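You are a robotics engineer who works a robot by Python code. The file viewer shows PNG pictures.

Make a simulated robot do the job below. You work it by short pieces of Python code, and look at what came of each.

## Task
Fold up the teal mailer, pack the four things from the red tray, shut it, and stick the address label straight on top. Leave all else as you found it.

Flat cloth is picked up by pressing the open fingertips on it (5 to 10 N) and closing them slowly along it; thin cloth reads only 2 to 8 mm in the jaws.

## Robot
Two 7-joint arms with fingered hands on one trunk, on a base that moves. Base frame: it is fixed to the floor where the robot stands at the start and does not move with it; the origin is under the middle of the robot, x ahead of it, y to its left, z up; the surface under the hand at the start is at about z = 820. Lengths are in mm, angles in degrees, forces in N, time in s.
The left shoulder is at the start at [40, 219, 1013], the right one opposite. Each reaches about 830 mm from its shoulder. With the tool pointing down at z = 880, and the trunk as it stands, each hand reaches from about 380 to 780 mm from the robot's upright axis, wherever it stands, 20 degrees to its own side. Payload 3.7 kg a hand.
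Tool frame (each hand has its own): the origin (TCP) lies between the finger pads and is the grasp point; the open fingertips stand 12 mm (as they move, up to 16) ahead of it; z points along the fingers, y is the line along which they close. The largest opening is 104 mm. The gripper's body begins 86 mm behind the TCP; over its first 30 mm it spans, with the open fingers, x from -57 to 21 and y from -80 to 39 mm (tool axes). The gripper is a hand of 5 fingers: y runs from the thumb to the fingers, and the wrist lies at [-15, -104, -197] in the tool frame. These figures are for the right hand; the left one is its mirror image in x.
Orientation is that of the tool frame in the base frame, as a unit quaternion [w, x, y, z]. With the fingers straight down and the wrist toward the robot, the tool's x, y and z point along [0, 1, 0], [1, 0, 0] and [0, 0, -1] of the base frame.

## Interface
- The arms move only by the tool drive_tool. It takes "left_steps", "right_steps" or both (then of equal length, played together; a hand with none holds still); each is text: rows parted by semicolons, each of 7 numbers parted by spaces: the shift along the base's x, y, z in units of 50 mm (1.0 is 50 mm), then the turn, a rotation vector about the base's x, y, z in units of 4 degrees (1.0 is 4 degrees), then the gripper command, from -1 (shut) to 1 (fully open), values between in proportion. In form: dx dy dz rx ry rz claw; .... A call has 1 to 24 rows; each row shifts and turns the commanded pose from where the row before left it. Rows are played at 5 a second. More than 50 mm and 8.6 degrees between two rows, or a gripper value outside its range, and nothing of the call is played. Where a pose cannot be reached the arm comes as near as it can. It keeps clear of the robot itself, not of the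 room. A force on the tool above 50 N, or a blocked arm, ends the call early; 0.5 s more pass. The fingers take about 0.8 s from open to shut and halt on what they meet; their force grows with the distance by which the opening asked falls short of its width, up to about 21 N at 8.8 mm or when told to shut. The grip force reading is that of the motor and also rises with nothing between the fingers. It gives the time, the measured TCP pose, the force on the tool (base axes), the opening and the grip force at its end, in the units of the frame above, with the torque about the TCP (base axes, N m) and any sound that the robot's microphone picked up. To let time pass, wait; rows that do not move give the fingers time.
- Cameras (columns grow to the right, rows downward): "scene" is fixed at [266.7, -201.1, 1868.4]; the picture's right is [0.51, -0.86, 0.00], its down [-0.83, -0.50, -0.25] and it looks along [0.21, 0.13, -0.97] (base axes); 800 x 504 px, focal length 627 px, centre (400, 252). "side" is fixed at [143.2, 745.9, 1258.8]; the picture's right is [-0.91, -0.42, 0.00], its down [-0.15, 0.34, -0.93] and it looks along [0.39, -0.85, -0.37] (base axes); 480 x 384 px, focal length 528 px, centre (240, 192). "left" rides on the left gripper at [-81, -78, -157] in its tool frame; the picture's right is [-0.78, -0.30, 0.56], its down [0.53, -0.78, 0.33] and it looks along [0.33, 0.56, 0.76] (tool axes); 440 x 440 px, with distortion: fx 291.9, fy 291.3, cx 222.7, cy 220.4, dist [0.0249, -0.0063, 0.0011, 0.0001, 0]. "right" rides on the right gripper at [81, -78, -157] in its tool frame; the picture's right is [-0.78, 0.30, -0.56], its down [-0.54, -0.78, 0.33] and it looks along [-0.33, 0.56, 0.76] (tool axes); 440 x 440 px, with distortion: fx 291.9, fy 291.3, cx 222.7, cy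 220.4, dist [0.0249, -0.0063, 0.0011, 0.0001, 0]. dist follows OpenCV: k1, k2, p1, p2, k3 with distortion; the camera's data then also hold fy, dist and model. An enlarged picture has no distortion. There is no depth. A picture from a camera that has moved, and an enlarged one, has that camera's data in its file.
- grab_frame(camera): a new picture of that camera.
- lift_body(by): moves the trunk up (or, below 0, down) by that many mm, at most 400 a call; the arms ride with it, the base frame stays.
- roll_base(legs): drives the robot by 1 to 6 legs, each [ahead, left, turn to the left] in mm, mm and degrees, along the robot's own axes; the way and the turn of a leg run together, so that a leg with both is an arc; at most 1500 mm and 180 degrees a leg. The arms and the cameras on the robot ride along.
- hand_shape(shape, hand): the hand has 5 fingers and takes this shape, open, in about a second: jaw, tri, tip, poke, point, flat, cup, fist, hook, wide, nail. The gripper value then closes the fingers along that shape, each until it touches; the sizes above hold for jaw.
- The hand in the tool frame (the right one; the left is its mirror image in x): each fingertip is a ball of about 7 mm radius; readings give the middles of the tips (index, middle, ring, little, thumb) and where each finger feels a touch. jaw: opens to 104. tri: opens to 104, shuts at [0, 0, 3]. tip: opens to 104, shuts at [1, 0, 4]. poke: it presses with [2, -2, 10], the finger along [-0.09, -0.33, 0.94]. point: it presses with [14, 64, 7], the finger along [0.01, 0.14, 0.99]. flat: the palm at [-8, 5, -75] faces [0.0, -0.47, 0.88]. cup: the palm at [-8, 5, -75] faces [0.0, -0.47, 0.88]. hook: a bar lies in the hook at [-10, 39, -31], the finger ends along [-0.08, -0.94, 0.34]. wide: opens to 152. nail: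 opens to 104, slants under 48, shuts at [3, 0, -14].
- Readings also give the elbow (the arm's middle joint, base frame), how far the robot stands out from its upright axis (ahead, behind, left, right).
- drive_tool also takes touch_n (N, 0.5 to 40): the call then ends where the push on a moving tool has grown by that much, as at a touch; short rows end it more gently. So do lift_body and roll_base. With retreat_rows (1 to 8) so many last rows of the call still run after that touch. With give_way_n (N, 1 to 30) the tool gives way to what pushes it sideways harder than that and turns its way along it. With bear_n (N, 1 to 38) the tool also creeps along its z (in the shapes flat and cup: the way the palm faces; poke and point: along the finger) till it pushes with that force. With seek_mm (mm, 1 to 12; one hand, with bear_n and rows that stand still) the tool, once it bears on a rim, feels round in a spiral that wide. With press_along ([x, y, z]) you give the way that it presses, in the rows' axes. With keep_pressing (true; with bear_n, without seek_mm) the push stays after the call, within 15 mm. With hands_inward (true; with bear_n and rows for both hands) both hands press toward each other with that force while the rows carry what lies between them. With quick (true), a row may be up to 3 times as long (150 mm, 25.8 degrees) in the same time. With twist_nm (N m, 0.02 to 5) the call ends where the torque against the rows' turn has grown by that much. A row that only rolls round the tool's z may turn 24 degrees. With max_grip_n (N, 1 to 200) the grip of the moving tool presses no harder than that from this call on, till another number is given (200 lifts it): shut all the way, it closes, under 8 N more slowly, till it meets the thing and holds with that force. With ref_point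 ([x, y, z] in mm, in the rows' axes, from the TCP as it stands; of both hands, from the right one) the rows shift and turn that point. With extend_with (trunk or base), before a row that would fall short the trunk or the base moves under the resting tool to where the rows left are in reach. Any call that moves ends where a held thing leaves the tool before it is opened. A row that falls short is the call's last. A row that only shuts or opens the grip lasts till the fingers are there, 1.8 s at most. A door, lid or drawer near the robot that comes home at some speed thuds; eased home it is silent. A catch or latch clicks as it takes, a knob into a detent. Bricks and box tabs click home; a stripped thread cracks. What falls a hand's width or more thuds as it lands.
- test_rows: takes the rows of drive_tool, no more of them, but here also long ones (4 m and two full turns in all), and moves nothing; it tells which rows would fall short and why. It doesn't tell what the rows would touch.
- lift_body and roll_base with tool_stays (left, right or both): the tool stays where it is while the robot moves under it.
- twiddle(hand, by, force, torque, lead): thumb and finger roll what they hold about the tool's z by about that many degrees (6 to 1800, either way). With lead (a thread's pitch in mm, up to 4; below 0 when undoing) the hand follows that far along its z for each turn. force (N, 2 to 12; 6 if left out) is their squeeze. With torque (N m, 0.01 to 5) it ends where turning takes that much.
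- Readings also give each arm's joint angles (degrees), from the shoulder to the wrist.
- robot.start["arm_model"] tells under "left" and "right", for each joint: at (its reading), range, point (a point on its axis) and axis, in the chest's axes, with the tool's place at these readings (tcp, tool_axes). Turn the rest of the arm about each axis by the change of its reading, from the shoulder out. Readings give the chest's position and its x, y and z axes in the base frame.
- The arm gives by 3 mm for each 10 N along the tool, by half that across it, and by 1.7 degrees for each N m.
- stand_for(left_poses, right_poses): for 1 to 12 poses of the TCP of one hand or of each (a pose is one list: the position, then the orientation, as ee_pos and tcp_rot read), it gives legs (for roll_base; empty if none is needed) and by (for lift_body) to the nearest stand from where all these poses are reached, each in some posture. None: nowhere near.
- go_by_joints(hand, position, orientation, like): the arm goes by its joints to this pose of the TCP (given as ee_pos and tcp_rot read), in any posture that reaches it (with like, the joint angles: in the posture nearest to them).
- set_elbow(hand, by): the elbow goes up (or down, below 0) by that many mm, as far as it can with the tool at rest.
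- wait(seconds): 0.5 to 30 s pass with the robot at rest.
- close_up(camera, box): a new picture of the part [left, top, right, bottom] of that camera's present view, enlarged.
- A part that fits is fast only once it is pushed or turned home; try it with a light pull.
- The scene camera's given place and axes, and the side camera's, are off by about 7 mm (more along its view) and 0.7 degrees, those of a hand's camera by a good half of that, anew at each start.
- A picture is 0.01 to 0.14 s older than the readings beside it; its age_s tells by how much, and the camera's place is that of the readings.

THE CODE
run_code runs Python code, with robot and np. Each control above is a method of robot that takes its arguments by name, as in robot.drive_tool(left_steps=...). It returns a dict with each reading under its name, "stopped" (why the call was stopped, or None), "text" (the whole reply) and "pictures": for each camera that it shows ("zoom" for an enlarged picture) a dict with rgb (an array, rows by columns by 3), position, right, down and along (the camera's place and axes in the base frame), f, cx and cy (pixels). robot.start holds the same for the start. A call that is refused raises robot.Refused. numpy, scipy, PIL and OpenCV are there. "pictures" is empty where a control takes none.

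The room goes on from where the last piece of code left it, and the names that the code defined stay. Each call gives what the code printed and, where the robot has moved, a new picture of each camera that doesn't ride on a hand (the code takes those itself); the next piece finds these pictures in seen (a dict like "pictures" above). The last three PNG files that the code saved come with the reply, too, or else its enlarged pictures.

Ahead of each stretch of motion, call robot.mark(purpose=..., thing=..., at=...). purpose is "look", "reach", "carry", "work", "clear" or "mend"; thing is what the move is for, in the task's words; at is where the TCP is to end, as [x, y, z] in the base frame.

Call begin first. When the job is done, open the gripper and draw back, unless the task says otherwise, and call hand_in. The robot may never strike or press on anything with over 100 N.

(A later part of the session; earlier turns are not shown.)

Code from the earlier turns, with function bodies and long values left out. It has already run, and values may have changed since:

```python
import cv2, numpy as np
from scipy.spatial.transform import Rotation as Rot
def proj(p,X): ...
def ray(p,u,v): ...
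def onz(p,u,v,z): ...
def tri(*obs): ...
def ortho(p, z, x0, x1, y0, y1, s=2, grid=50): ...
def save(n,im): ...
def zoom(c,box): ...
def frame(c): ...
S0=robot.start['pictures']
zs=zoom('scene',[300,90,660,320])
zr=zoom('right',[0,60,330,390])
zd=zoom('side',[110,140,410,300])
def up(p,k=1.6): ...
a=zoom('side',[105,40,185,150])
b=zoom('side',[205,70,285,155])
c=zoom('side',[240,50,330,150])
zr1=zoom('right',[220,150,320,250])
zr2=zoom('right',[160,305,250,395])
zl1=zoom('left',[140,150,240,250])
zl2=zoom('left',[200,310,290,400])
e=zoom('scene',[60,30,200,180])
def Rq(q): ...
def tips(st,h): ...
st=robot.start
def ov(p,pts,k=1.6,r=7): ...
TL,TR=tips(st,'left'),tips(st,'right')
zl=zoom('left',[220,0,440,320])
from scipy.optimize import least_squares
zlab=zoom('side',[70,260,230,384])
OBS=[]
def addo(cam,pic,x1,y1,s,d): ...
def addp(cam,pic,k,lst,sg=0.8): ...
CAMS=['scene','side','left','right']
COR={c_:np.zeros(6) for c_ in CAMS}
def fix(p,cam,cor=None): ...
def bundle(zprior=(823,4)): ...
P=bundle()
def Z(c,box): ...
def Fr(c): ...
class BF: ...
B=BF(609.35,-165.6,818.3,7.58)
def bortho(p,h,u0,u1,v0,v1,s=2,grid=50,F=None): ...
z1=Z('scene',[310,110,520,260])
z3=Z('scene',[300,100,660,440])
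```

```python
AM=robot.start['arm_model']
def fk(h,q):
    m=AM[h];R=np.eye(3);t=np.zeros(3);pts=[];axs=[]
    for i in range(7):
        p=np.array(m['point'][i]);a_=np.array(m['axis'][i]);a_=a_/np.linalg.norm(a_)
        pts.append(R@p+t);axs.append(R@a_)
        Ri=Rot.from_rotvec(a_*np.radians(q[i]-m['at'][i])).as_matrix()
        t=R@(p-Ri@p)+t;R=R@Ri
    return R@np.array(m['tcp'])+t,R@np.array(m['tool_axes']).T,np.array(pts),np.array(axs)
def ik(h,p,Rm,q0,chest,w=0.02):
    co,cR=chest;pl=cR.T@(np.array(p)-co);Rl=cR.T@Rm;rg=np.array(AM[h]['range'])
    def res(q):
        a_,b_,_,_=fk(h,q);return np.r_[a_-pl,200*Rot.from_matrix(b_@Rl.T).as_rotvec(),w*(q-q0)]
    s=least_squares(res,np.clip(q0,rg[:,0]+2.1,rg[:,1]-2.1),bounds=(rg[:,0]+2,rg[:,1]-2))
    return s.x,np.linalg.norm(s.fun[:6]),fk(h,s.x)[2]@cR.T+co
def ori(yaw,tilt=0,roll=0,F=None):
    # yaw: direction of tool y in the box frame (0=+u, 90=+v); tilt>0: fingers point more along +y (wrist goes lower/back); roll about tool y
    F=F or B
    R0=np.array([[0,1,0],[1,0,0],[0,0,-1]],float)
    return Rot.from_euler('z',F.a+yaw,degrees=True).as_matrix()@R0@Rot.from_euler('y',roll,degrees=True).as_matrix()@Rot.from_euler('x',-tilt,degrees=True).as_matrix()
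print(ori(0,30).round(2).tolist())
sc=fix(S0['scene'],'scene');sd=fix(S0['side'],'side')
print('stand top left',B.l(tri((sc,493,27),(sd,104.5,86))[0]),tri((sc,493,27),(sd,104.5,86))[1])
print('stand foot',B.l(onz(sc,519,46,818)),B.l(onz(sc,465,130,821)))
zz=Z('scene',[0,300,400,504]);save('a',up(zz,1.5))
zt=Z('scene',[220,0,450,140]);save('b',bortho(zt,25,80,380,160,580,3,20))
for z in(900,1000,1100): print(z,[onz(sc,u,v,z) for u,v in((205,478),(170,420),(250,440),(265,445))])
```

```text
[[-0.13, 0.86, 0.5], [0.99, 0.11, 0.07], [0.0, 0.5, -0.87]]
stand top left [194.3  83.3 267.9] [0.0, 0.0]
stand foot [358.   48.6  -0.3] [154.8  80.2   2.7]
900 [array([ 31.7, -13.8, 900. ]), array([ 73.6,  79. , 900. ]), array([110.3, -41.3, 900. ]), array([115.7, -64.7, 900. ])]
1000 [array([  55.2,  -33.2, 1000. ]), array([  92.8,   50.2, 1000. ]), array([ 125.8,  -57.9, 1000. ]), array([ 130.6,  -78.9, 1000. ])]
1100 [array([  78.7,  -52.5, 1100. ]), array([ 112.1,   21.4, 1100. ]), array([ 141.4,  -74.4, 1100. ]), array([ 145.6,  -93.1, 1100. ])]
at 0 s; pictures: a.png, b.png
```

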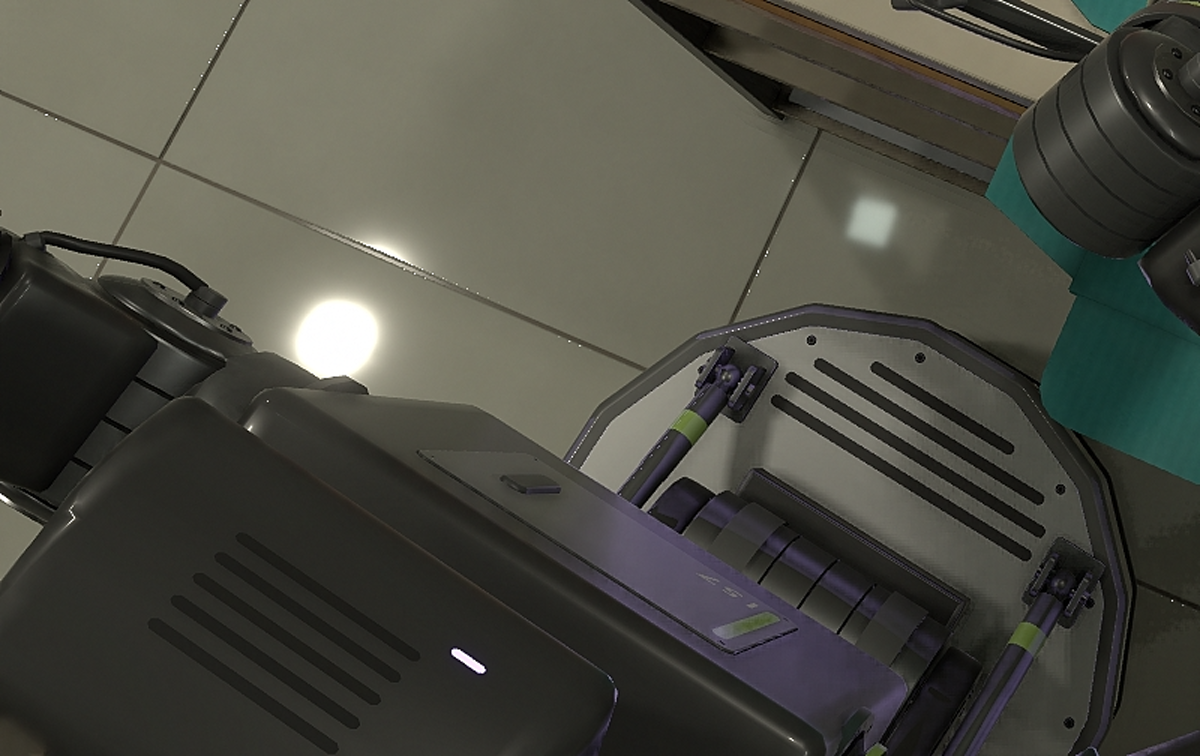

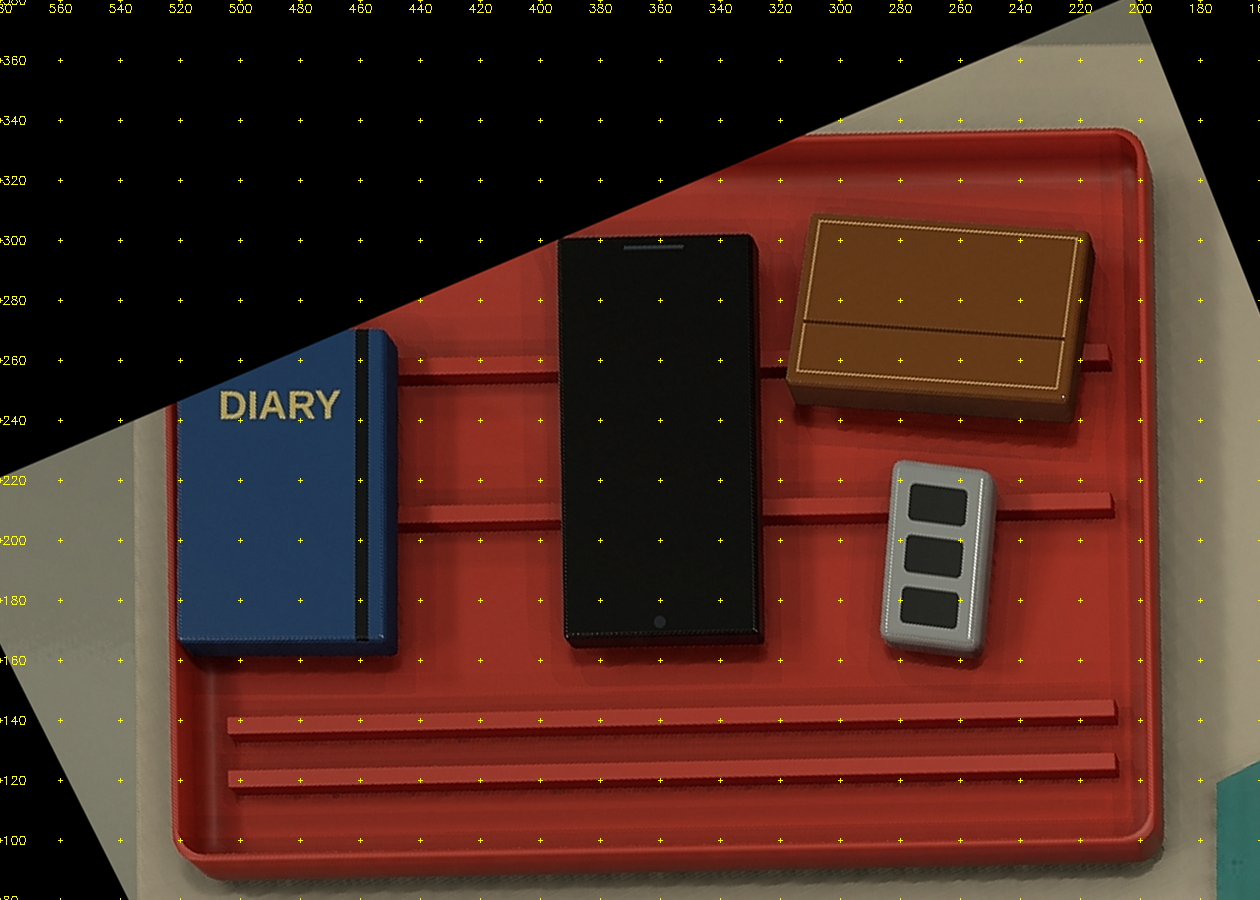

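```python
def chest_at(u,v,z,dyaw=0):
    o=B.w([u,v,0]);return (np.array([o[0],o[1],z]),Rot.from_euler('z',B.a+dyaw,degrees=True).as_matrix())
q0={h:np.array(AM[h]['at']) for h in('left','right')}
KP=[('left',(125,103,0),ori(0,-10)),('left',(125,103,0),ori(-30,-10)),('left',(20,103,60),ori(0,0)),('left',(0,250,0),ori(-90,10)),('left',(0,30,85),ori(-90,10)),('left',(0,110,33),ori(-90,0)),
 ('left',(-235,150,-10),ori(-90,50)),('left',(-90,100,60),ori(-60,20)),('right',(0,-70,12),ori(90,30)),('right',(0,-70,12),ori(70,30))]
for cu,cv,cz in((-535,0,1012),(-535,0,1100),(-560,0,1012)):
    ch=chest_at(cu,cv,cz);print(cu,cv,cz)
    for h,p,Rm in KP:
        q,er,pts=ik(h,B.w(p),Rm,np.array([70,50,-60,90,60,-60,40.])*(1 if h=='right' else np.array([1,1,1,1,1,1,1])),ch)
        print(' ',h,p,'err %.1f'%er,q.round(0),'elbow',B.l(pts[3]).round(0),'wrist',B.l(pts[5]).round(0))
```

```text
-535 0 1012
  left (125, 103, 0) err 0.0 [ 83.  14. -70.  54.  57. -79.  37.] elbow [-185.  278.  164.] wrist [ 56. 118. 212.]
  left (125, 103, 0) err 0.0 [ 82.  14. -65.  48.  69. -74.   0.] elbow [-186.  279.  161.] wrist [ 73. 150. 212.]
  left (20, 103, 60) err 0.0 [ 83.  31. -69.  99.  53. -91.  60.] elbow [-215.  365.  166.] wrist [-85. 118. 257.]
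  left (0, 250, 0) err 0.0 [ 63.  41. -39.  64. 103. -96. -71.] elbow [-266.  416.   97.] wrist [ 15. 387. 176.]
  left (0, 30, 85) err 0.0 [ 75.  21. -48.  72.  97. -86. -43.] elbow [-200.  317.  130.] wrist [ 15. 167. 261.]
  left (0, 110, 33) err 0.0 [ 73.  29. -52.  74.  95. -90. -49.] elbow [-218.  357.  124.] wrist [ 15. 214. 230.]
  left (-235, 150, -10) err 0.0 [ -1.  25.  15. 118. 116. -92. -61.] elbow [-484.  357.  -92.] wrist [-220.  368.   37.]
  left (-90, 100, 60) err 0.0 [ 63.  57. -54. 121.  86. -51.  -3.] elbow [-325.  477.  121.] wrist [-160.  251.  210.]
  right (0, -70, 12) err 0.0 [ 55.  26. -34.  72. 106. -80. -62.] elbow [-249. -348.   40.] wrist [  15. -259.  131.]
  right (0, -70, 12) err 0.0 [ 50.  37. -40.  93.  97. -55. -40.] elbow [-287. -400.   37.] wrist [ -51. -253.  131.]
-535 0 1100
  left (125, 103, 0) err 0.0 [ 75.  14. -72.  52.  53. -70.  38.] elbow [-192.  275.  208.] wrist [ 56. 118. 212.]
  left (125, 103, 0) err 0.0 [ 75.  14. -67.  46.  67. -66.  -1.] elbow [-192.  276.  207.] wrist [ 73. 150. 212.]
  left (20, 103, 60) err 0.0 [ 72.  32. -71. 100.  43. -84.  62.] elbow [-227.  369.  203.] wrist [-85. 118. 257.]
  left (0, 250, 0) err 0.0 [ 56.  39. -41.  60. 101. -90. -80.] elbow [-277.  408.  151.] wrist [ 15. 387. 176.]
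  left (0, 30, 85) err 0.0 [ 66.  22. -51.  73.  95. -79. -49.] elbow [-217.  325.  174.] wrist [ 15. 167. 261.]
  left (0, 110, 33) err 0.0 [ 65.  29. -55.  73.  93. -82. -55.] elbow [-233.  360.  172.] wrist [ 15. 214. 230.]
  left (-235, 150, -10) err 0.0 [ -7.  26.   8. 106. 115. -90. -79.] elbow [-511.  362.   -1.] wrist [-220.  368.   37.]
  left (-90, 100, 60) err 0.0 [ 56.  59. -63. 119.  80. -39.  -7.] elbow [-342.  480.  188.] wrist [-160.  251.  210.]
  right (0, -70, 12) err 0.0 [ 48.  24. -34.  66. 104. -78. -74.] elbow [-266. -336.   96.] wrist [  15. -259.  131.]
  right (0, -70, 12) err 0.0 [ 40.  34. -39.  87.  97. -52. -53.] elbow [-309. -385.   86.] wrist [ -51. -253.  131.]
-560 0 1012
  left (125, 103, 0) err 0.0 [ 85.   8. -69.  41.  58. -76.  31.] elbow [-205.  246.  173.] wrist [ 56. 118. 212.]
  left (125, 103, 0) err 0.1 [ 85.   7. -63.  32.  68. -72.  -9.] elbow [-204.  239.  175.] wrist [ 73. 150. 212.]
  left (20, 103, 60) err 0.0 [ 83.  29. -69.  92.  53. -89.  57.] elbow [-234.  354.  169.] wrist [-85. 118. 257.]
  left (0, 250, 0) err 0.0 [ 68.  36. -40.  54. 100. -97. -75.] elbow [-270.  394.  108.] wrist [ 15. 387. 176.]
  left (0, 30, 85) err 0.0 [ 77.  17. -47.  63.  96. -87. -49.] elbow [-218.  298.  139.] wrist [ 15. 167. 261.]
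  left (0, 110, 33) err 0.0 [ 75.  25. -52.  65.  94. -91. -54.] elbow [-233.  337.  131.] wrist [ 15. 214. 230.]
  left (-235, 150, -10) err 0.0 [  3.  27.  11. 113. 116. -90. -62.] elbow [-487.  366.  -85.] wrist [-220.  368.   37.]
  left (-90, 100, 60) err 0.0 [ 63.  54. -53. 115.  87. -53.  -6.] elbow [-337.  465.  114.] wrist [-160.  251.  210.]
  right (0, -70, 12) err 0.0 [ 58.  22. -33.  63. 105. -82. -66.] elbow [-259. -330.   52.] wrist [  15. -259.  131.]
  right (0, -70, 12) err 0.0 [ 52.  33. -39.  85.  97. -58. -44.] elbow [-297. -383.   38.] wrist [ -51. -253.  131.]
at 0 s; pictures: none, as the robot has not moved
```

```python
from scipy.interpolate import PchipInterpolator, CubicSpline
from scipy.spatial.transform import Slerp
ST=robot.start;GR={'left':1.0,'right':1.0};CMD={}
def meas(h): return np.array(ST[h+'_ee_pos'],float),Rq(ST[h+'_tcp_rot'])
def sync(hs=('left','right')):
    for h in hs: CMD[h]=meas(h)
sync()
def gv(mm): return float(np.clip(mm/52-1,-1,1))
def show(r=None,hs=('left','right')):
    r=r or ST
    print('t',r['time'],'stopped',r['stopped'],{k:v for k,v in r.items() if any(w in k for w in('sound','heard','touch','mean','went'))})
    for h in hs:
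        p,Rm=meas(h)
        print(' ',h,'tcp',B.l(p),'err',(p-CMD[h][0])@B.R,'F',np.array(r[h+'_contact_force'])@B.R,'w',r[h+'_gripper_width'],'gf',r[h+'_grasp_force'],'elbow',B.l(r[h+'_elbow']).round(0),'q',np.round(r[h+'_joint angles']))
        print('    tips',B.l(tips(r,h)).round(1).tolist())
def upd(r):
    global ST;ST=r;return r
def resample(h,wps,step,astep,n=None,ease=True,smooth=True):
    P=[CMD[h][0]];Rs=[CMD[h][1]];G=[GR[h]]
    for w in wps:
        P.append(P[-1] if w[0] is None else np.array(w[0],float));Rs.append(Rs[-1] if len(w)<2 or w[1] is None else w[1]);G.append(G[-1] if len(w)<3 or w[2] is None else gv(w[2]))
    P=np.array(P);RR=Rot.from_matrix(np.array(Rs))
    c=[max(np.linalg.norm(P[i+1]-P[i])/step,np.degrees((RR[i+1]*RR[i].inv()).magnitude())/astep,abs(G[i+1]-G[i])/.5,1e-3) for i in range(len(P)-1)]
    s=np.r_[0,np.cumsum(c)]
    if n is None: return int(np.ceil(s[-1]*(1.25 if ease else 1)-1e-6))
    t=np.arange(1,n+1)/n
    if ease and n>3: t=t-0.22*np.sin(2*np.pi*t)/(2*np.pi)*1.0-0*t
    t=np.clip(t*s[-1],0,s[-1])
    PP=PchipInterpolator(s,P)(t) if smooth else np.array([np.interp(t,s,P[:,k]) for k in range(3)]).T
    return list(zip(PP,Slerp(s,RR)(t).as_matrix(),np.interp(t,s,G)))
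def rows_of(start,seq):
    p,Rm=start;out=[]
    for p2,R2,g in seq:
        out.append(' '.join('%.4f'%x for x in np.r_[(p2-p)/50,np.degrees(Rot.from_matrix(R2@Rm.T).as_rotvec())/4,g]));p,Rm=p2,R2
    return out
def plan(left=None,right=None,step=35,astep=6.3,n=None,ease=True,hold=0,smooth=True):
    W={h:w for h,w in(('left',left),('right',right)) if w}
    n=n or max(resample(h,w,step,astep,None,ease) for h,w in W.items())
    S={h:resample(h,w,step,astep,n,ease,smooth) for h,w in W.items()}
    return {h:s+[s[-1]]*hold for h,s in S.items()}
def test(**k):
    S=plan(**k);n=len(next(iter(S.values())))
    if n>24:
        idx=np.linspace(0,n-1,24).round().astype(int);S={h:[s[i] for i in idx] for h,s in S.items()}
    r=robot.test_rows(**{h+'_steps':';'.join(rows_of(CMD[h],s)) for h,s in S.items()});print(n,'rows:',r['text'][:700]);return r
def play(S,quiet=False,**kw):
    n=len(next(iter(S.values())));k=int(np.ceil(n/24));m=int(np.ceil(n/k))
    for i in range(0,n,m):
        r=upd(robot.drive_tool(**{h+'_steps':';'.join(rows_of(CMD[h],s[i:i+m])) for h,s in S.items()},**kw))
        for h,s in S.items():
            l=s[i:i+m][-1];CMD[h]=(l[0],l[1]);GR[h]=l[2]
        if r['stopped'] or 'bear_n' in kw:
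            sync(S.keys())
            if r['stopped']: break
    if not quiet: show(r,list(S.keys()))
    return r
def go(left=None,right=None,step=35,astep=6.3,n=None,ease=True,hold=0,smooth=True,quiet=False,**kw):
    return play(plan(left,right,step,astep,n,ease,hold,smooth),quiet,**kw)
def mark(pu,th,at): robot.mark(purpose=pu,thing=th,at=[round(float(x),1) for x in at])
mark('reach','teal mailer',[537,-295,1098])
r=upd(robot.lift_body(by=70))
r=upd(robot.roll_base(legs=[[60,-240,7.6]]));print(r['text'])
r=upd(robot.hand_shape(shape='nail',hand='left'))
r=upd(robot.hand_shape(shape='poke',hand='right'));sync();print(r['text']);show()
print(B.l([r['robot x, y, heading'][0],r['robot x, y, heading'][1],0]))
```

```text
time: 3.7
left_ee_pos: [454.2, 83.6, 1185.2]
left_tcp_rot: [0.0, 0.659, 0.752, 0.0]
left_contact_force: [0.0, 0.6, -0.4]
left_torque: [0.01, 0.01, 0.0]
left_gripper_width: 103.8
left_grasp_force: 0.1
left_shape: jaw
left_fingertips: [[-6.5, 58.0, 2.1], [11.3, 58.9, 4.3], [28.4, 60.4, 0.1], [42.8, 57.1, -19.1], [-0.3, -59.0, 2.4]]
left_joint angles: [-5.5, 133.8, 38.7, 104.0, 118.2, -71.9, 38.7]
left_elbow: [95.2, 215.9, 1309.8]
right_ee_pos: [539.9, -289.5, 1087.8]
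right_tcp_rot: [-0.002, 0.66, 0.751, -0.001]
right_contact_force: [-0.1, -0.3, 0.0]
right_torque: [0.02, 0.03, -0.01]
right_gripper_width: 103.8
right_grasp_force: 0.0
right_shape: jaw
right_fingertips: [[6.1, 57.4, 2.9], [-11.5, 58.9, 3.8], [-28.1, 59.5, 0.1], [-43.3, 57.0, -18.8], [0.7, -59.1, 2.4]]
right_joint angles: [110.7, 37.9, -74.2, 111.1, 79.9, -99.8, 70.6]
right_elbow: [408.7, -588.9, 1180.3]
trunk travel left (down, up): [-320.0, 151.0]
robot x, y, heading: [75.1, -231.5, 7.4]
stands out: [529.0, 389.0, 519.0, 469.0]
chest position: [77.3, -232.5, 1082.2]
chest axes: [[0.9915, 0.1299, -0.0014], [-0.1299, 0.9915, 0.0004], [0.0014, -0.0003, 1.0]]
time: 6.2
left_ee_pos: [453.4, 83.8, 1183.4]
left_tcp_rot: [0.0, 0.659, 0.752, 0.0]
left_contact_force: [0.2, 0.0, 0.7]
left_torque: [0.0, -0.03, -0.01]
left_gripper_width: 97.7
left_grasp_force: 0.0
left_shape: nail
left_fingertips: [[0.2, 57.5, 2.6], [9.1, -2.2, -48.1], [25.4, -6.7, -54.4], [35.4, -7.9, -61.4], [0.3, -59.7, 1.9]]
left_joint angles: [-5.4, 133.8, 38.7, 104.0, 118.2, -71.9, 38.7]
left_elbow: [95.2, 215.9, 1309.8]
right_ee_pos: [539.5, -288.7, 1087.3]
right_tcp_rot: [-0.002, 0.66, 0.751, -0.001]
right_contact_force: [-0.5, -1.0, -0.2]
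right_torque: [0.0, 0.03, 0.02]
right_gripper_width: 0.3
right_grasp_force: 0.0
right_shape: poke
right_fingertips: [[1.6, 2.5, 4.4], [-9.5, -3.8, -42.5], [-24.8, -6.3, -49.3], [-37.8, -9.0, -57.0], [10.6, 1.1, -38.1]]
right_joint angles: [110.7, 37.9, -74.1, 111.1, 79.9, -99.8, 70.6]
right_elbow: [408.7, -588.9, 1180.3]
trunk travel left (down, up): [-320.0, 151.0]
robot x, y, heading: [75.1, -231.5, 7.4]
stands out: [497.0, 389.0, 520.0, 467.0]
chest position: [77.0, -230.8, 1081.2]
chest axes: [[0.9915, 0.13, -0.001], [-0.13, 0.9915, -0.0005], [0.0009, 0.0006, 1.0]]
t 6.2 stopped None {}
  left tcp [-121.7  267.8  365.1] err [0. 0. 0.] F [ 0.2 -0.   0.7] w 97.7 gf 0.0 elbow [-459.  446.  492.] q [ -5. 134.  39. 104. 118. -72.  39.]
    tips [[-64.2, 268.0, 362.5], [-123.9, 276.9, 413.2], [-128.4, 293.2, 419.5], [-129.6, 303.2, 426.5], [-181.4, 268.1, 363.2]]
  right tcp [ -85.5 -112.8  269. ] err [0. 0. 0.] F [-0.6 -0.9 -0.2] w 0.3 gf 0.0 elbow [-255. -393.  362.] q [ 111.   38.  -74.  111.   80. -100.   71.]
    tips [[-83.0, -111.2, 264.6], [-89.1, -122.4, 311.5], [-91.7, -137.7, 318.3], [-94.4, -150.7, 326.0], [-84.2, -102.3, 307.1]]
[-538.3    5.1 -818.3]
at 6 s; pictures: scene, side
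```

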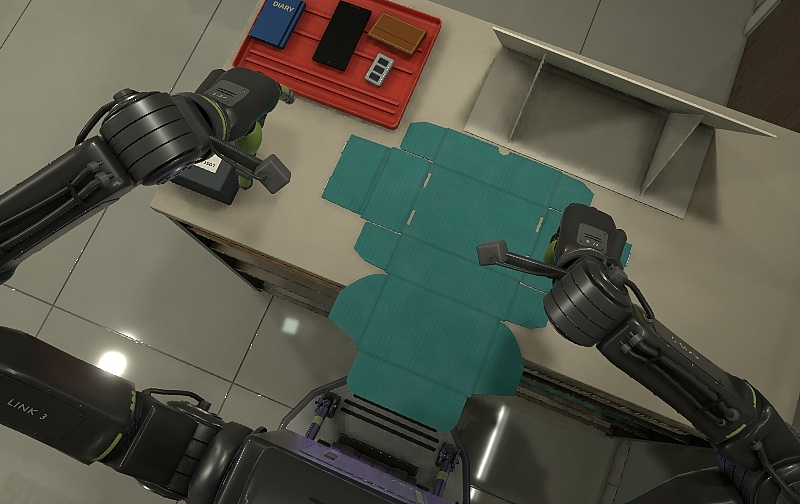

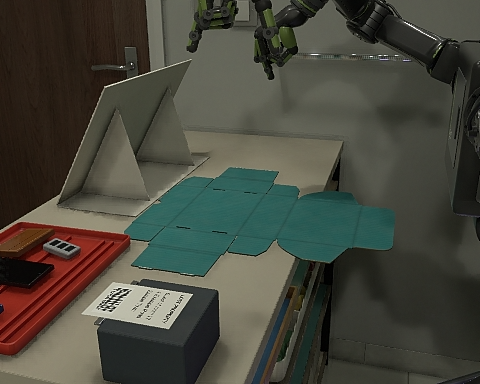

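```python
def at(tip_box,Rm,off): return B.w(tip_box)-Rm@np.array(off,float)
PK={'right':np.array([1.6,2.5,4.4]),'left':np.array([-1.6,2.5,4.4])}
RH=ori(90,25)
RL=ori(0,-10)
Lw=[(B.w([40,170,170]),ori(0,-5),60),(B.w([122,98,40]),RL,36)]
Rw=[(at([-10,-80,110],ori(70,18),PK['right']),ori(70,18)),(at([5,-65,24],RH,PK['right']),RH)]
r=test(left=Lw,right=Rw)
print({k:v for k,v in r.items() if k not in('text','pictures')})
```

```text
19 rows: left hand would fall short: row 13, 14, 15, 16, 17, 18, 19 (row 13: joint 1, 2 at its end (1 is at the shoulder); short by 22.0 mm and 1.0 degrees; another posture of the arm reaches the last pose; with extend_with the robot looks for a place from which the rows are in reach)
left fingertips at the last pose, as now bent (base frame): [[773.0, -46.0, 847.0], [721.0, -44.0, 906.0], [716.0, -28.0, 915.0], [715.0, -17.0, 922.0], [658.0, -61.0, 868.0]]
right fingertips at the last pose, as now bent (base frame): [[622.0, -232.0, 845.0], [636.0, -256.0, 888.0], [653.0, -260.0, 894.0], [665.0, -263.0, 899.0], [621.0, -254.0, 883.0]]
{'stopped': None, 'left hand would fall short': 'row 13, 14, 15, 16, 17, 18, 19 (row 13: joint 1, 2 at its end (1 is at the shoulder); short by 22.0 mm and 1.0 degrees; another posture of the arm reaches the last pose; with extend_with the robot looks for a place from which the rows are in reach)', 'left fingertips at the last pose, as now bent (base frame)': [[773.0, -46.0, 847.0], [721.0, -44.0, 906.0], [716.0, -28.0, 915.0], [715.0, -17.0, 922.0], [658.0, -61.0, 868.0]], 'right fingertips at the last pose, as now bent (base frame)': [[622.0, -232.0, 845.0], [636.0, -256.0, 888.0], [653.0, -260.0, 894.0], [665.0, -263.0, 899.0], [621.0, -254.0, 883.0]]}
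at 8 s; pictures: scene, side
```

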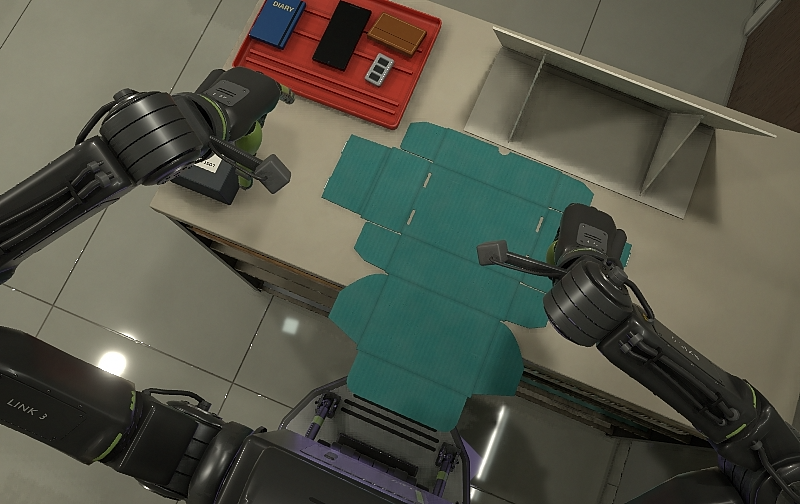

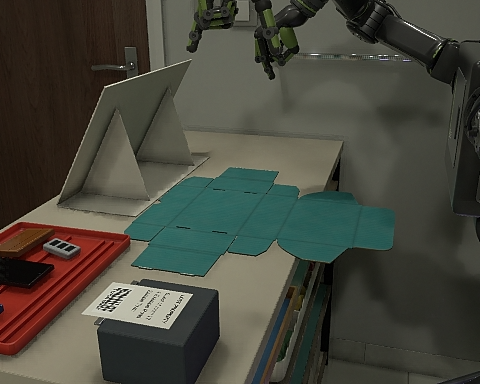

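```python
def chest(): return (np.array(ST['chest position']),np.array(ST['chest axes']).T)
def quat(Rm):
    q=Rot.from_matrix(Rm).as_quat();return [float(q[3]),float(q[0]),float(q[1]),float(q[2])]
ch=chest();qa=np.array(ST['left_joint angles'])
tgt=B.w([30,170,200]);Rt=ori(0,-5)
qb,er,pts=ik('left',tgt,Rt,np.array([90,35,-70,90,60,-85,50.]),ch);print(qb,er,B.l(pts[3]))
for t in np.linspace(0,1,9):
    p,Rm,pts,_=fk('left',qa+(qb-qa)*t);print(B.l(ch[1]@p+ch[0]).round(0),B.l(ch[1]@pts[3]+ch[0]).round(0))
```

```text
[ 93.6  35.4 -68.5  88.9  67.  -93.4  48.6] 0.0015349711640232336 [-227.9  392.3  287.6]
[-122.  267.  365.] [-459.  444.  490.]
[-129.  373.  364.] [-499.  490.  437.]
[-135.  445.  326.] [-513.  522.  372.]
[-124.  471.  268.] [-499.  539.  306.]
[-93. 452. 213.] [-458.  539.  252.]
[-53. 397. 176.] [-398.  523.  220.]
[-14. 321. 163.] [-332.  492.  216.]
[ 13. 241. 173.] [-271.  447.  240.]
[ 30. 170. 200.] [-228.  392.  288.]
at 8 s; pictures: none, as the robot has not moved
```

```python
mark('reach','front wall of the teal mailer',B.w([122,98,40]))
r=upd(robot.go_by_joints(hand='left',position=[float(x) for x in tgt],orientation=quat(Rt),like=[float(x) for x in qb]));sync();show()
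Lw=[(B.w([122,98,36]),RL,36)]
r=test(left=Lw,right=Rw)
if not any('short' in k for k in r):
    go(left=Lw,right=Rw,hold=1)
    a=Z('side',[100,150,200,230]);b=Z('left',[110,150,290,330]);c=Z('right',[0,0,440,440])
    save('a',np.hstack([up(a,1.6)[:614],up(b,1.4)[:614]]));save('c',up(c,1.6))
```

```text
t 12.9 stopped None {}
  left tcp [ 28.7 169.9 199.8] err [0. 0. 0.] F [-0.6 -0.1  0. ] w 97.7 gf 0.1 elbow [-230.  390.  285.] q [ 92.  35. -66.  90.  66. -95.  48.]
    tips [[85.8, 170.2, 192.1], [30.7, 179.1, 247.9], [26.8, 195.4, 254.5], [26.2, 205.4, 261.6], [-30.9, 170.1, 203.2]]
  right tcp [ -85.3 -113.2  268.9] err [0. 0. 0.] F [-0.1  0.   0.5] w 0.3 gf 0.0 elbow [-255. -393.  362.] q [ 111.   38.  -74.  111.   80. -100.   71.]
    tips [[-84.5, -111.3, 266.5], [-89.9, -121.4, 315.2], [-91.6, -137.9, 324.3], [-95.2, -150.6, 330.1], [-88.1, -106.1, 309.8]]
19 rows: every row is in reach
left fingertips at the last pose, as now bent (base frame): [[775.0, -44.0, 842.0], [723.0, -42.0, 901.0], [718.0, -27.0, 910.0], [717.0, -16.0, 917.0], [660.0, -59.0, 863.0]]
right fingertips at the last pose, as now bent (base frame): [[622.0, -231.0, 845.0], [636.0, -256.0, 888.0], [653.0, -260.0, 894.0], [665.0, -262.0, 899.0], [621.0, -254.0, 883.0]]
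t 18.0 stopped None {}
  left tcp [122.   97.4  36.8] err [-0.  -0.6  0.8] F [0.1 0.4 0.2] w 35.9 gf 0.1 elbow [-191.  283.  218.] q [ 81.  14. -72.  55.  56. -76.  40.]
    tips [[148.6, 94.6, 46.6], [126.3, 107.3, 83.7], [124.8, 122.8, 91.5], [124.8, 132.8, 98.6], [99.6, 95.4, 55.7]]
  right tcp [  5.2 -70.2  28.9] err [-1.4 -1.1  2. ] F [-0.1  0.3 -1. ] w 0.3 gf 0.0 elbow [-249. -372.  149.] q [ 63.  33. -60.  69. 121. -67. -71.]
    tips [[3.3, -68.5, 27.1], [13.4, -94.2, 68.8], [29.9, -99.6, 76.2], [42.6, -105.4, 79.9], [-1.9, -90.3, 64.7]]
at 18 s; pictures: scene, side, a.png, c.png
```

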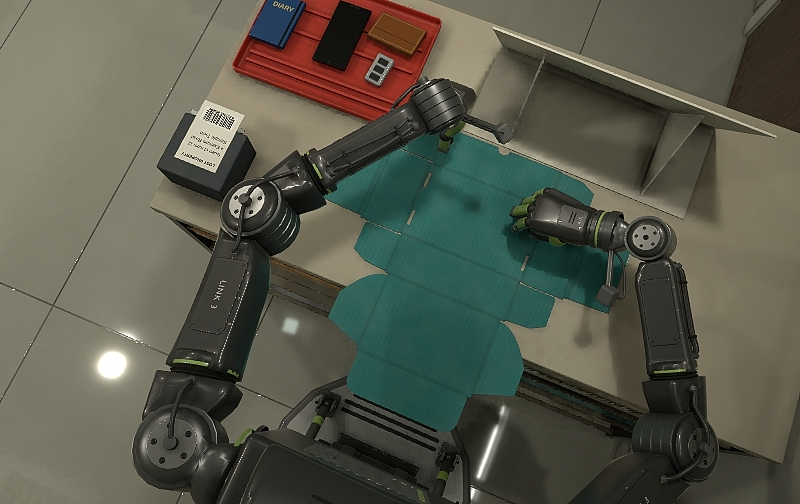

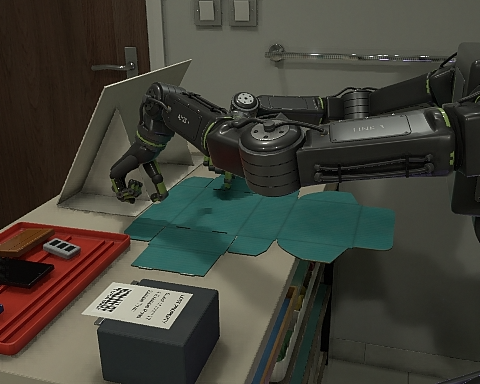

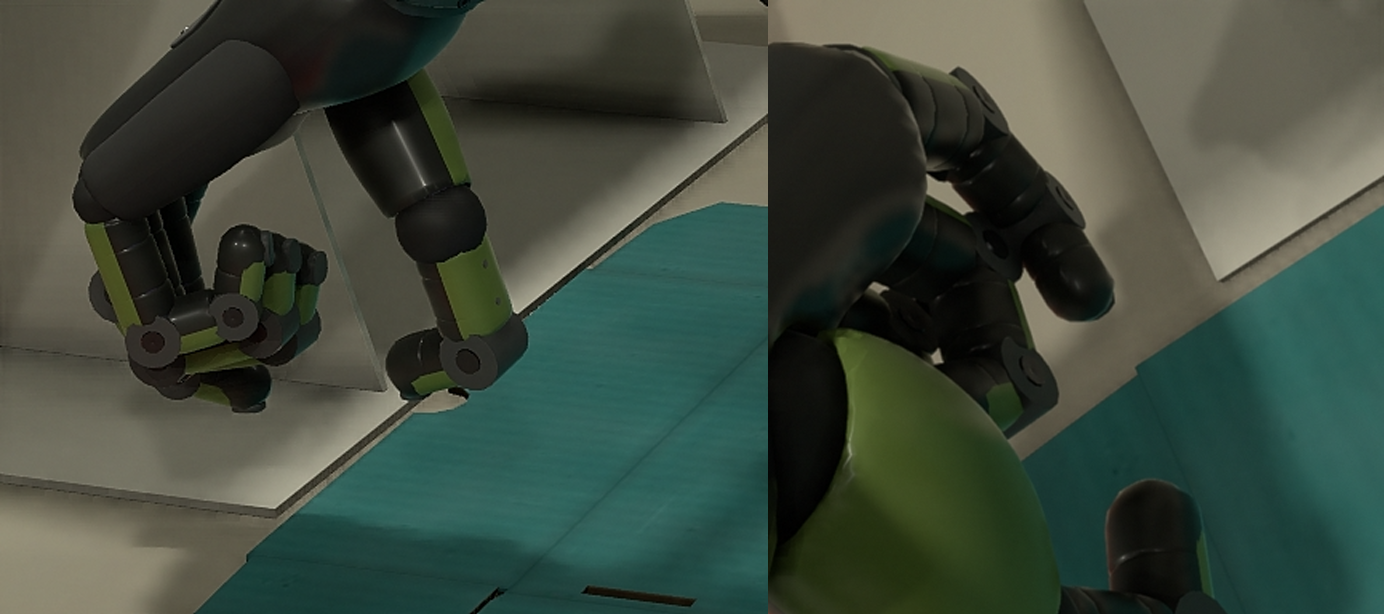

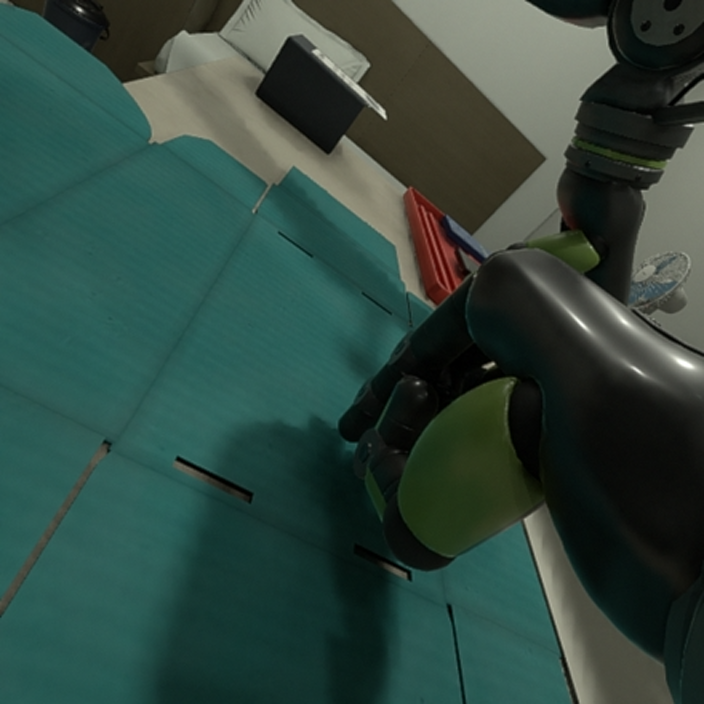

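```python
def plane(p,o,e1,e2,a0,a1,b0,b1,s=8,grid=10,gain=1.0):
    # picture right=e1, up=e2 (box frame)
    A_,B_=np.meshgrid(np.arange(a0,a1,1/s),np.arange(b1,b0,-1/s))
    X=B.w(np.array(o,float)+A_.reshape(-1,1)*np.array(e1,float)+B_.reshape(-1,1)*np.array(e2,float))
    uv=proj(p,X).astype(np.float32)
    im=cv2.remap(np.ascontiguousarray(p['rgb']),uv[:,0].reshape(A_.shape),uv[:,1].reshape(A_.shape),cv2.INTER_CUBIC)
    im=np.clip(im*gain,0,255).astype(np.uint8)
    for x in range(int(np.ceil(a0/grid)*grid),int(a1)+1,grid):
        cv2.putText(im,str(x),(int((x-a0)*s)-10,12),0,.4,(255,255,0),1)
        for y in range(int(np.ceil(b0/grid)*grid),int(b1)+1,grid):
            cv2.drawMarker(im,(int((x-a0)*s),int((b1-y)*s)),(255,255,0),cv2.MARKER_CROSS,5,1)
    for y in range(int(np.ceil(b0/grid)*grid),int(b1)+1,grid): cv2.putText(im,str(y),(2,int((b1-y)*s)+4),0,.4,(255,255,0),1)
    return im
a=Z('side',[100,155,180,219])
save('a',plane(a,[0,95,0],[1,0,0],[0,0,1],60,210,20,120,8,10,1.8))
b=Z('right',[300,110,420,230]);save('b',np.clip(up(b,1.6)*1.6,0,255))
print(ST['left_fingertips'])
```

```text
[[-2.7, 24.6, -14.2], [9.9, -3.8, -46.9], [25.4, -6.7, -54.4], [35.4, -7.9, -61.4], [-2.0, -25.3, -14.8]]
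at 18 s; pictures: a.png, b.png
```

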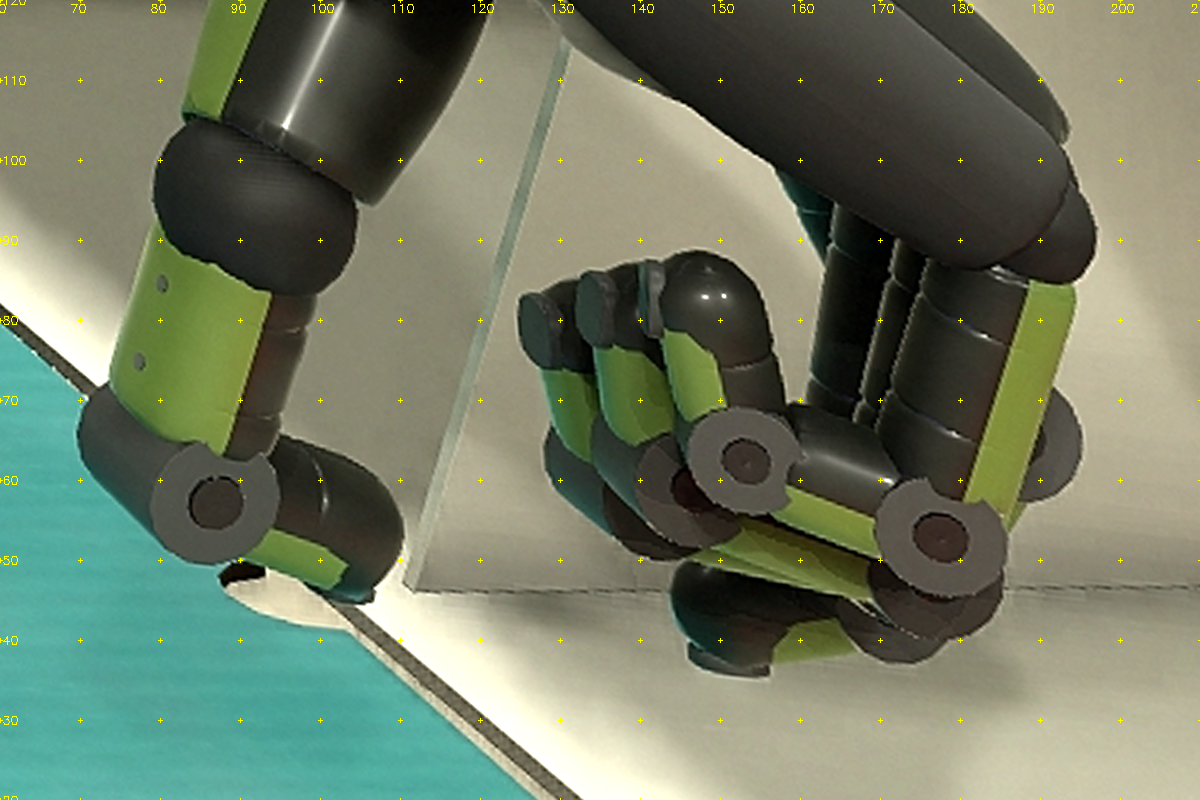

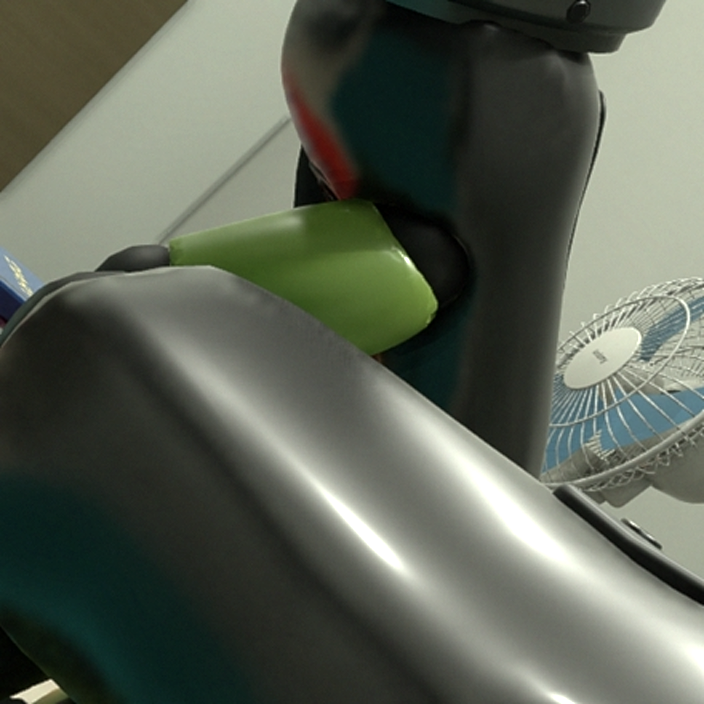

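```python
l=Z('left',[100,100,440,440]);rr=Z('right',[0,60,360,420]);s_=Z('scene',[400,120,620,300])
save('a',np.hstack([bortho(l,3,20,200,0,160,4,20),bortho(rr,3,-100,80,-160,0,4,20)]))
ch=chest();print(ST['robot x, y, heading'],ST['chest position'])
b=Z('side',[205,160,250,200]);c=Z('scene',[425,120,465,160])
save('b',np.hstack([ov(b,tips(ST,'right')[:1]),ov(c,tips(ST,'left')[[0,4]],1.22)[:614]]))
```

```text
[75.1, -231.4, 7.4] [78.6, -231.1, 1081.4]
at 18 s; pictures: a.png, b.png
```

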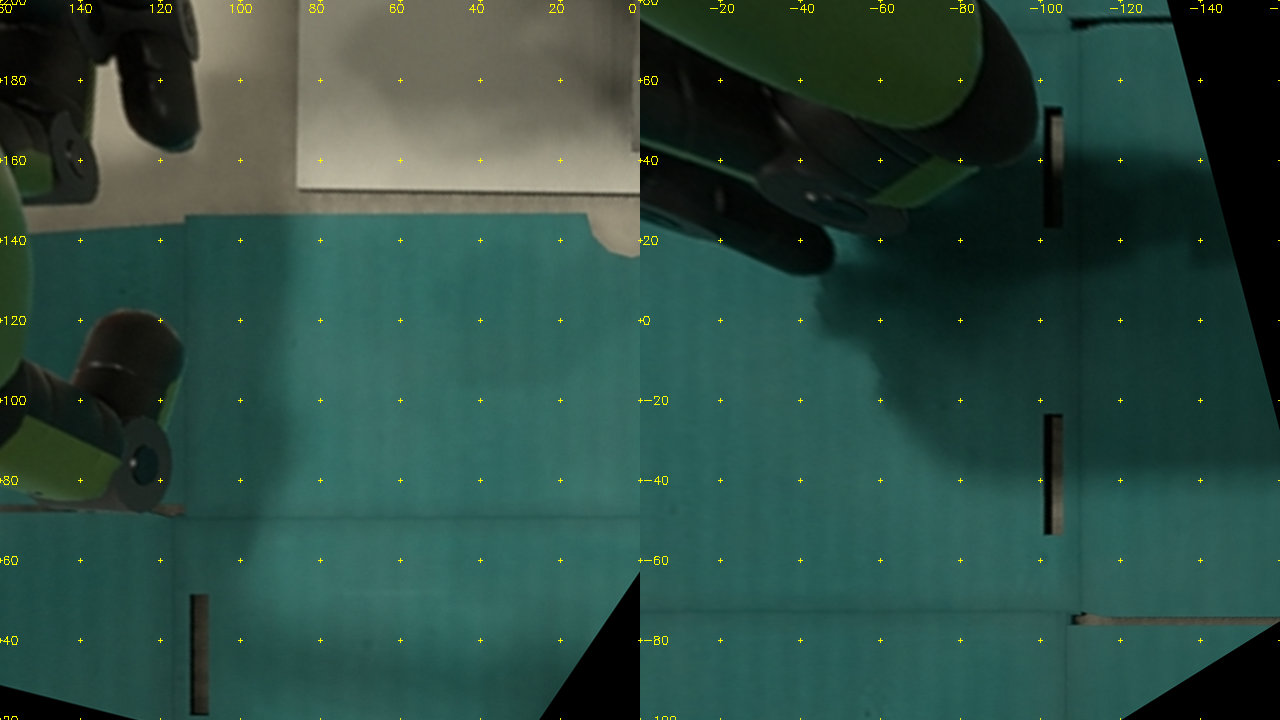

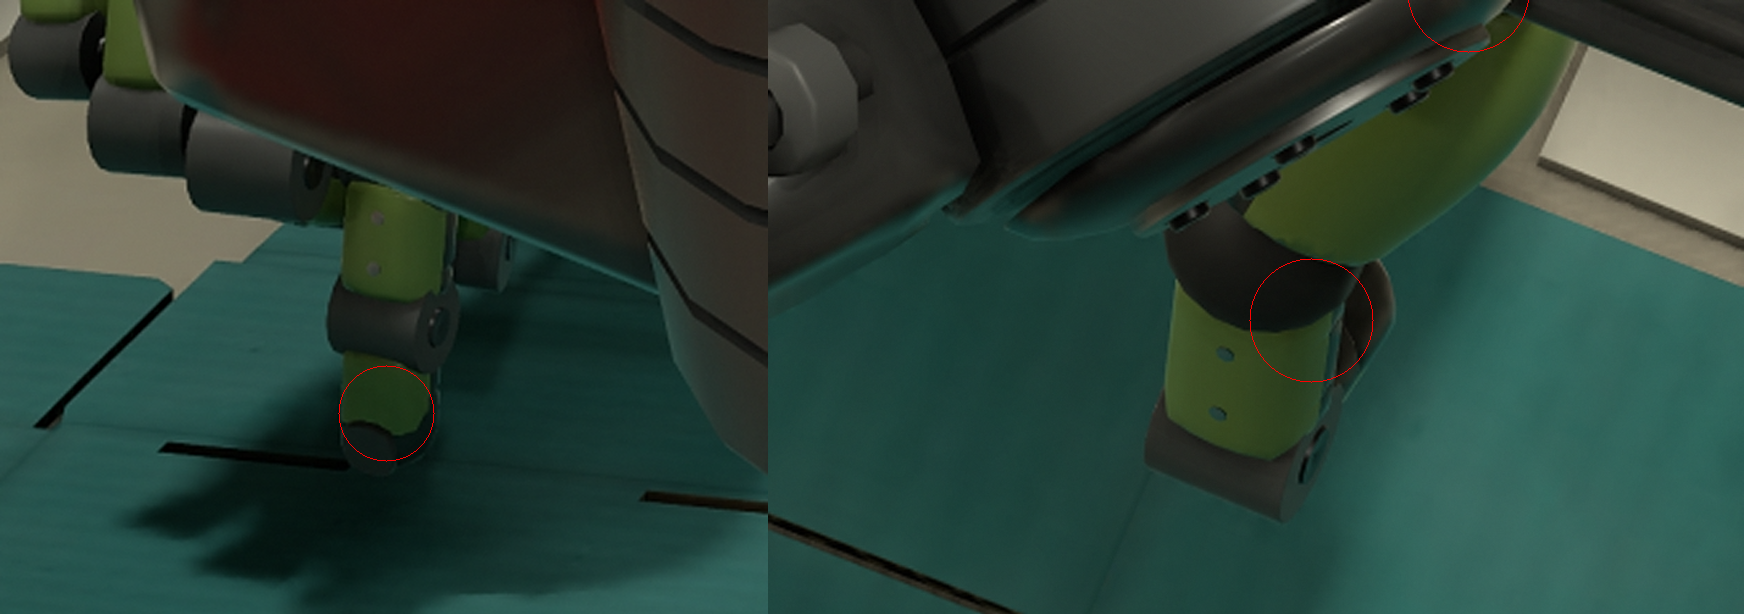

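```python
ODO=B.R@np.array([-0.7,3.5,0]);B=BF(*(B.o+ODO),B.a)
def Z(c,box):
    p=fix(zoom(c,box),c)
    if c in('scene','side'): p['position']=p['position']+ODO
    return p
def Fr(c):
    p=fix(frame(c),c)
    if c in('scene','side'): p['position']=p['position']+ODO
    return p
mark('work','hold down the teal mailer',at([5,-65,10],RH,PK['right']))
r=go(right=[(at([5,-65,4],RH,PK['right']),RH)],n=5,ease=False,touch_n=3)
print(r['text'][:200])
r=go(right=[(None,None)],n=5,bear_n=12,press_along=[0,0,-1],keep_pressing=True);print(r['text'])
```

```text
t 19.7 stopped stopped in row 5 (right hand): the force on the tool changed by as much as was asked; the commanded pose now lies on the row's line, as far along as the tool got {'right_touch': [[2.5, 0.8, 9.7], None, None, None, None]}
  right tcp [  6.2 -68.4  12.5] err [0. 0. 0.] F [-0.6 -0.4 -0.2] w 0.3 gf 0.0 elbow [-243. -369.  143.] q [ 62.  32. -60.  67. 121. -67. -73.]
    tips [[4.8, -64.3, 10.1], [14.4, -92.4, 52.4], [30.9, -97.8, 59.8], [43.6, -103.6, 63.5], [-0.9, -88.5, 48.3]]
time: 19.7
left_ee_pos: [717.6, -53.1, 854.9]
left_tcp_rot: [-0.057, 0.657, 0.749, -0.065]
left_contact_force: [0.4, 0.4, 0.1]
left_torque: [0.02, 0.01, 0.0]
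left_gripper_width: 35.9
left_grasp_force:
t 21.2 stopped None {'left_mean force': [-0.11, 0.09, 0.06], 'right_mean force': [0.3, 0.23, 9.86], 'right_touch': [[5.2, 3.7, 10.7], None, None, None, None]}
  right tcp [  6.3 -67.9  12.2] err [0. 0. 0.] F [ 0.3  1.4 12.3] w 0.3 gf 0.0 elbow [-247. -370.  144.] q [ 61.  32. -59.  67. 121. -67. -74.]
    tips [[4.9, -63.3, 10.0], [14.3, -92.4, 51.8], [30.8, -98.0, 59.2], [43.5, -103.9, 62.8], [-0.9, -88.5, 47.7]]
time: 21.2
left_ee_pos: [716.9, -52.5, 855.2]
left_tcp_rot: [-0.057, 0.657, 0.749, -0.064]
left_contact_force: [-0.9, -0.5, -0.1]
left_mean force: [-0.11, 0.09, 0.06]
left_torque: [0.02, 0.03, 0.02]
left_gripper_width: 35.9
left_grasp_force: 0.1
left_shape: nail
left_fingertips: [[-2.7, 24.6, -14.2], [9.9, -3.8, -46.9], [25.4, -6.7, -54.4], [35.4, -7.9, -61.4], [-2.0, -25.3, -14.8]]
left_joint angles: [80.6, 13.6, -72.2, 54.6, 56.2, -75.9, 39.7]
left_elbow: [386.2, 85.0, 1039.4]
right_ee_pos: [623.4, -228.7, 830.5]
right_tcp_rot: [-0.015, -0.062, 0.972, 0.224]
right_contact_force: [0.1, 1.4, 12.3]
right_mean force: [0.3, 0.23, 9.86]
right_still pressing with: 12
right_torque: [0.1, 0.05, -0.04]
right_gripper_width: 0.3
right_grasp_force: 0.0
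right_shape: poke
right_fingertips: [[1.4, 3.2, 4.0], [-8.1, -4.7, -46.3], [-24.6, -6.4, -55.4], [-37.3, -10.0, -61.2], [7.2, -3.0, -40.9]]
right_touch: [[5.2, 3.7, 10.7], -, -, -, -]
right_joint angles: [61.4, 31.6, -59.3, 66.7, 121.0, -66.9, -73.7]
right_elbow: [411.8, -561.3, 962.0]
right joints allow a turn about the tool's z of: [40.0, -60.0]
trunk travel left (down, up): [-321.0, 151.0]
robot x, y, heading: [75.1, -231.4, 7.4]
stands out: [732.0, 389.0, 351.0, 448.0]
chest position: [77.4, -230.6, 1083.5]
chest axes: [[0.9915, 0.1301, -0.0017], [-0.1301, 0.9915, 0.0001], [0.0017, 0.0002, 1.0]]
at 21 s; pictures: scene, side
```

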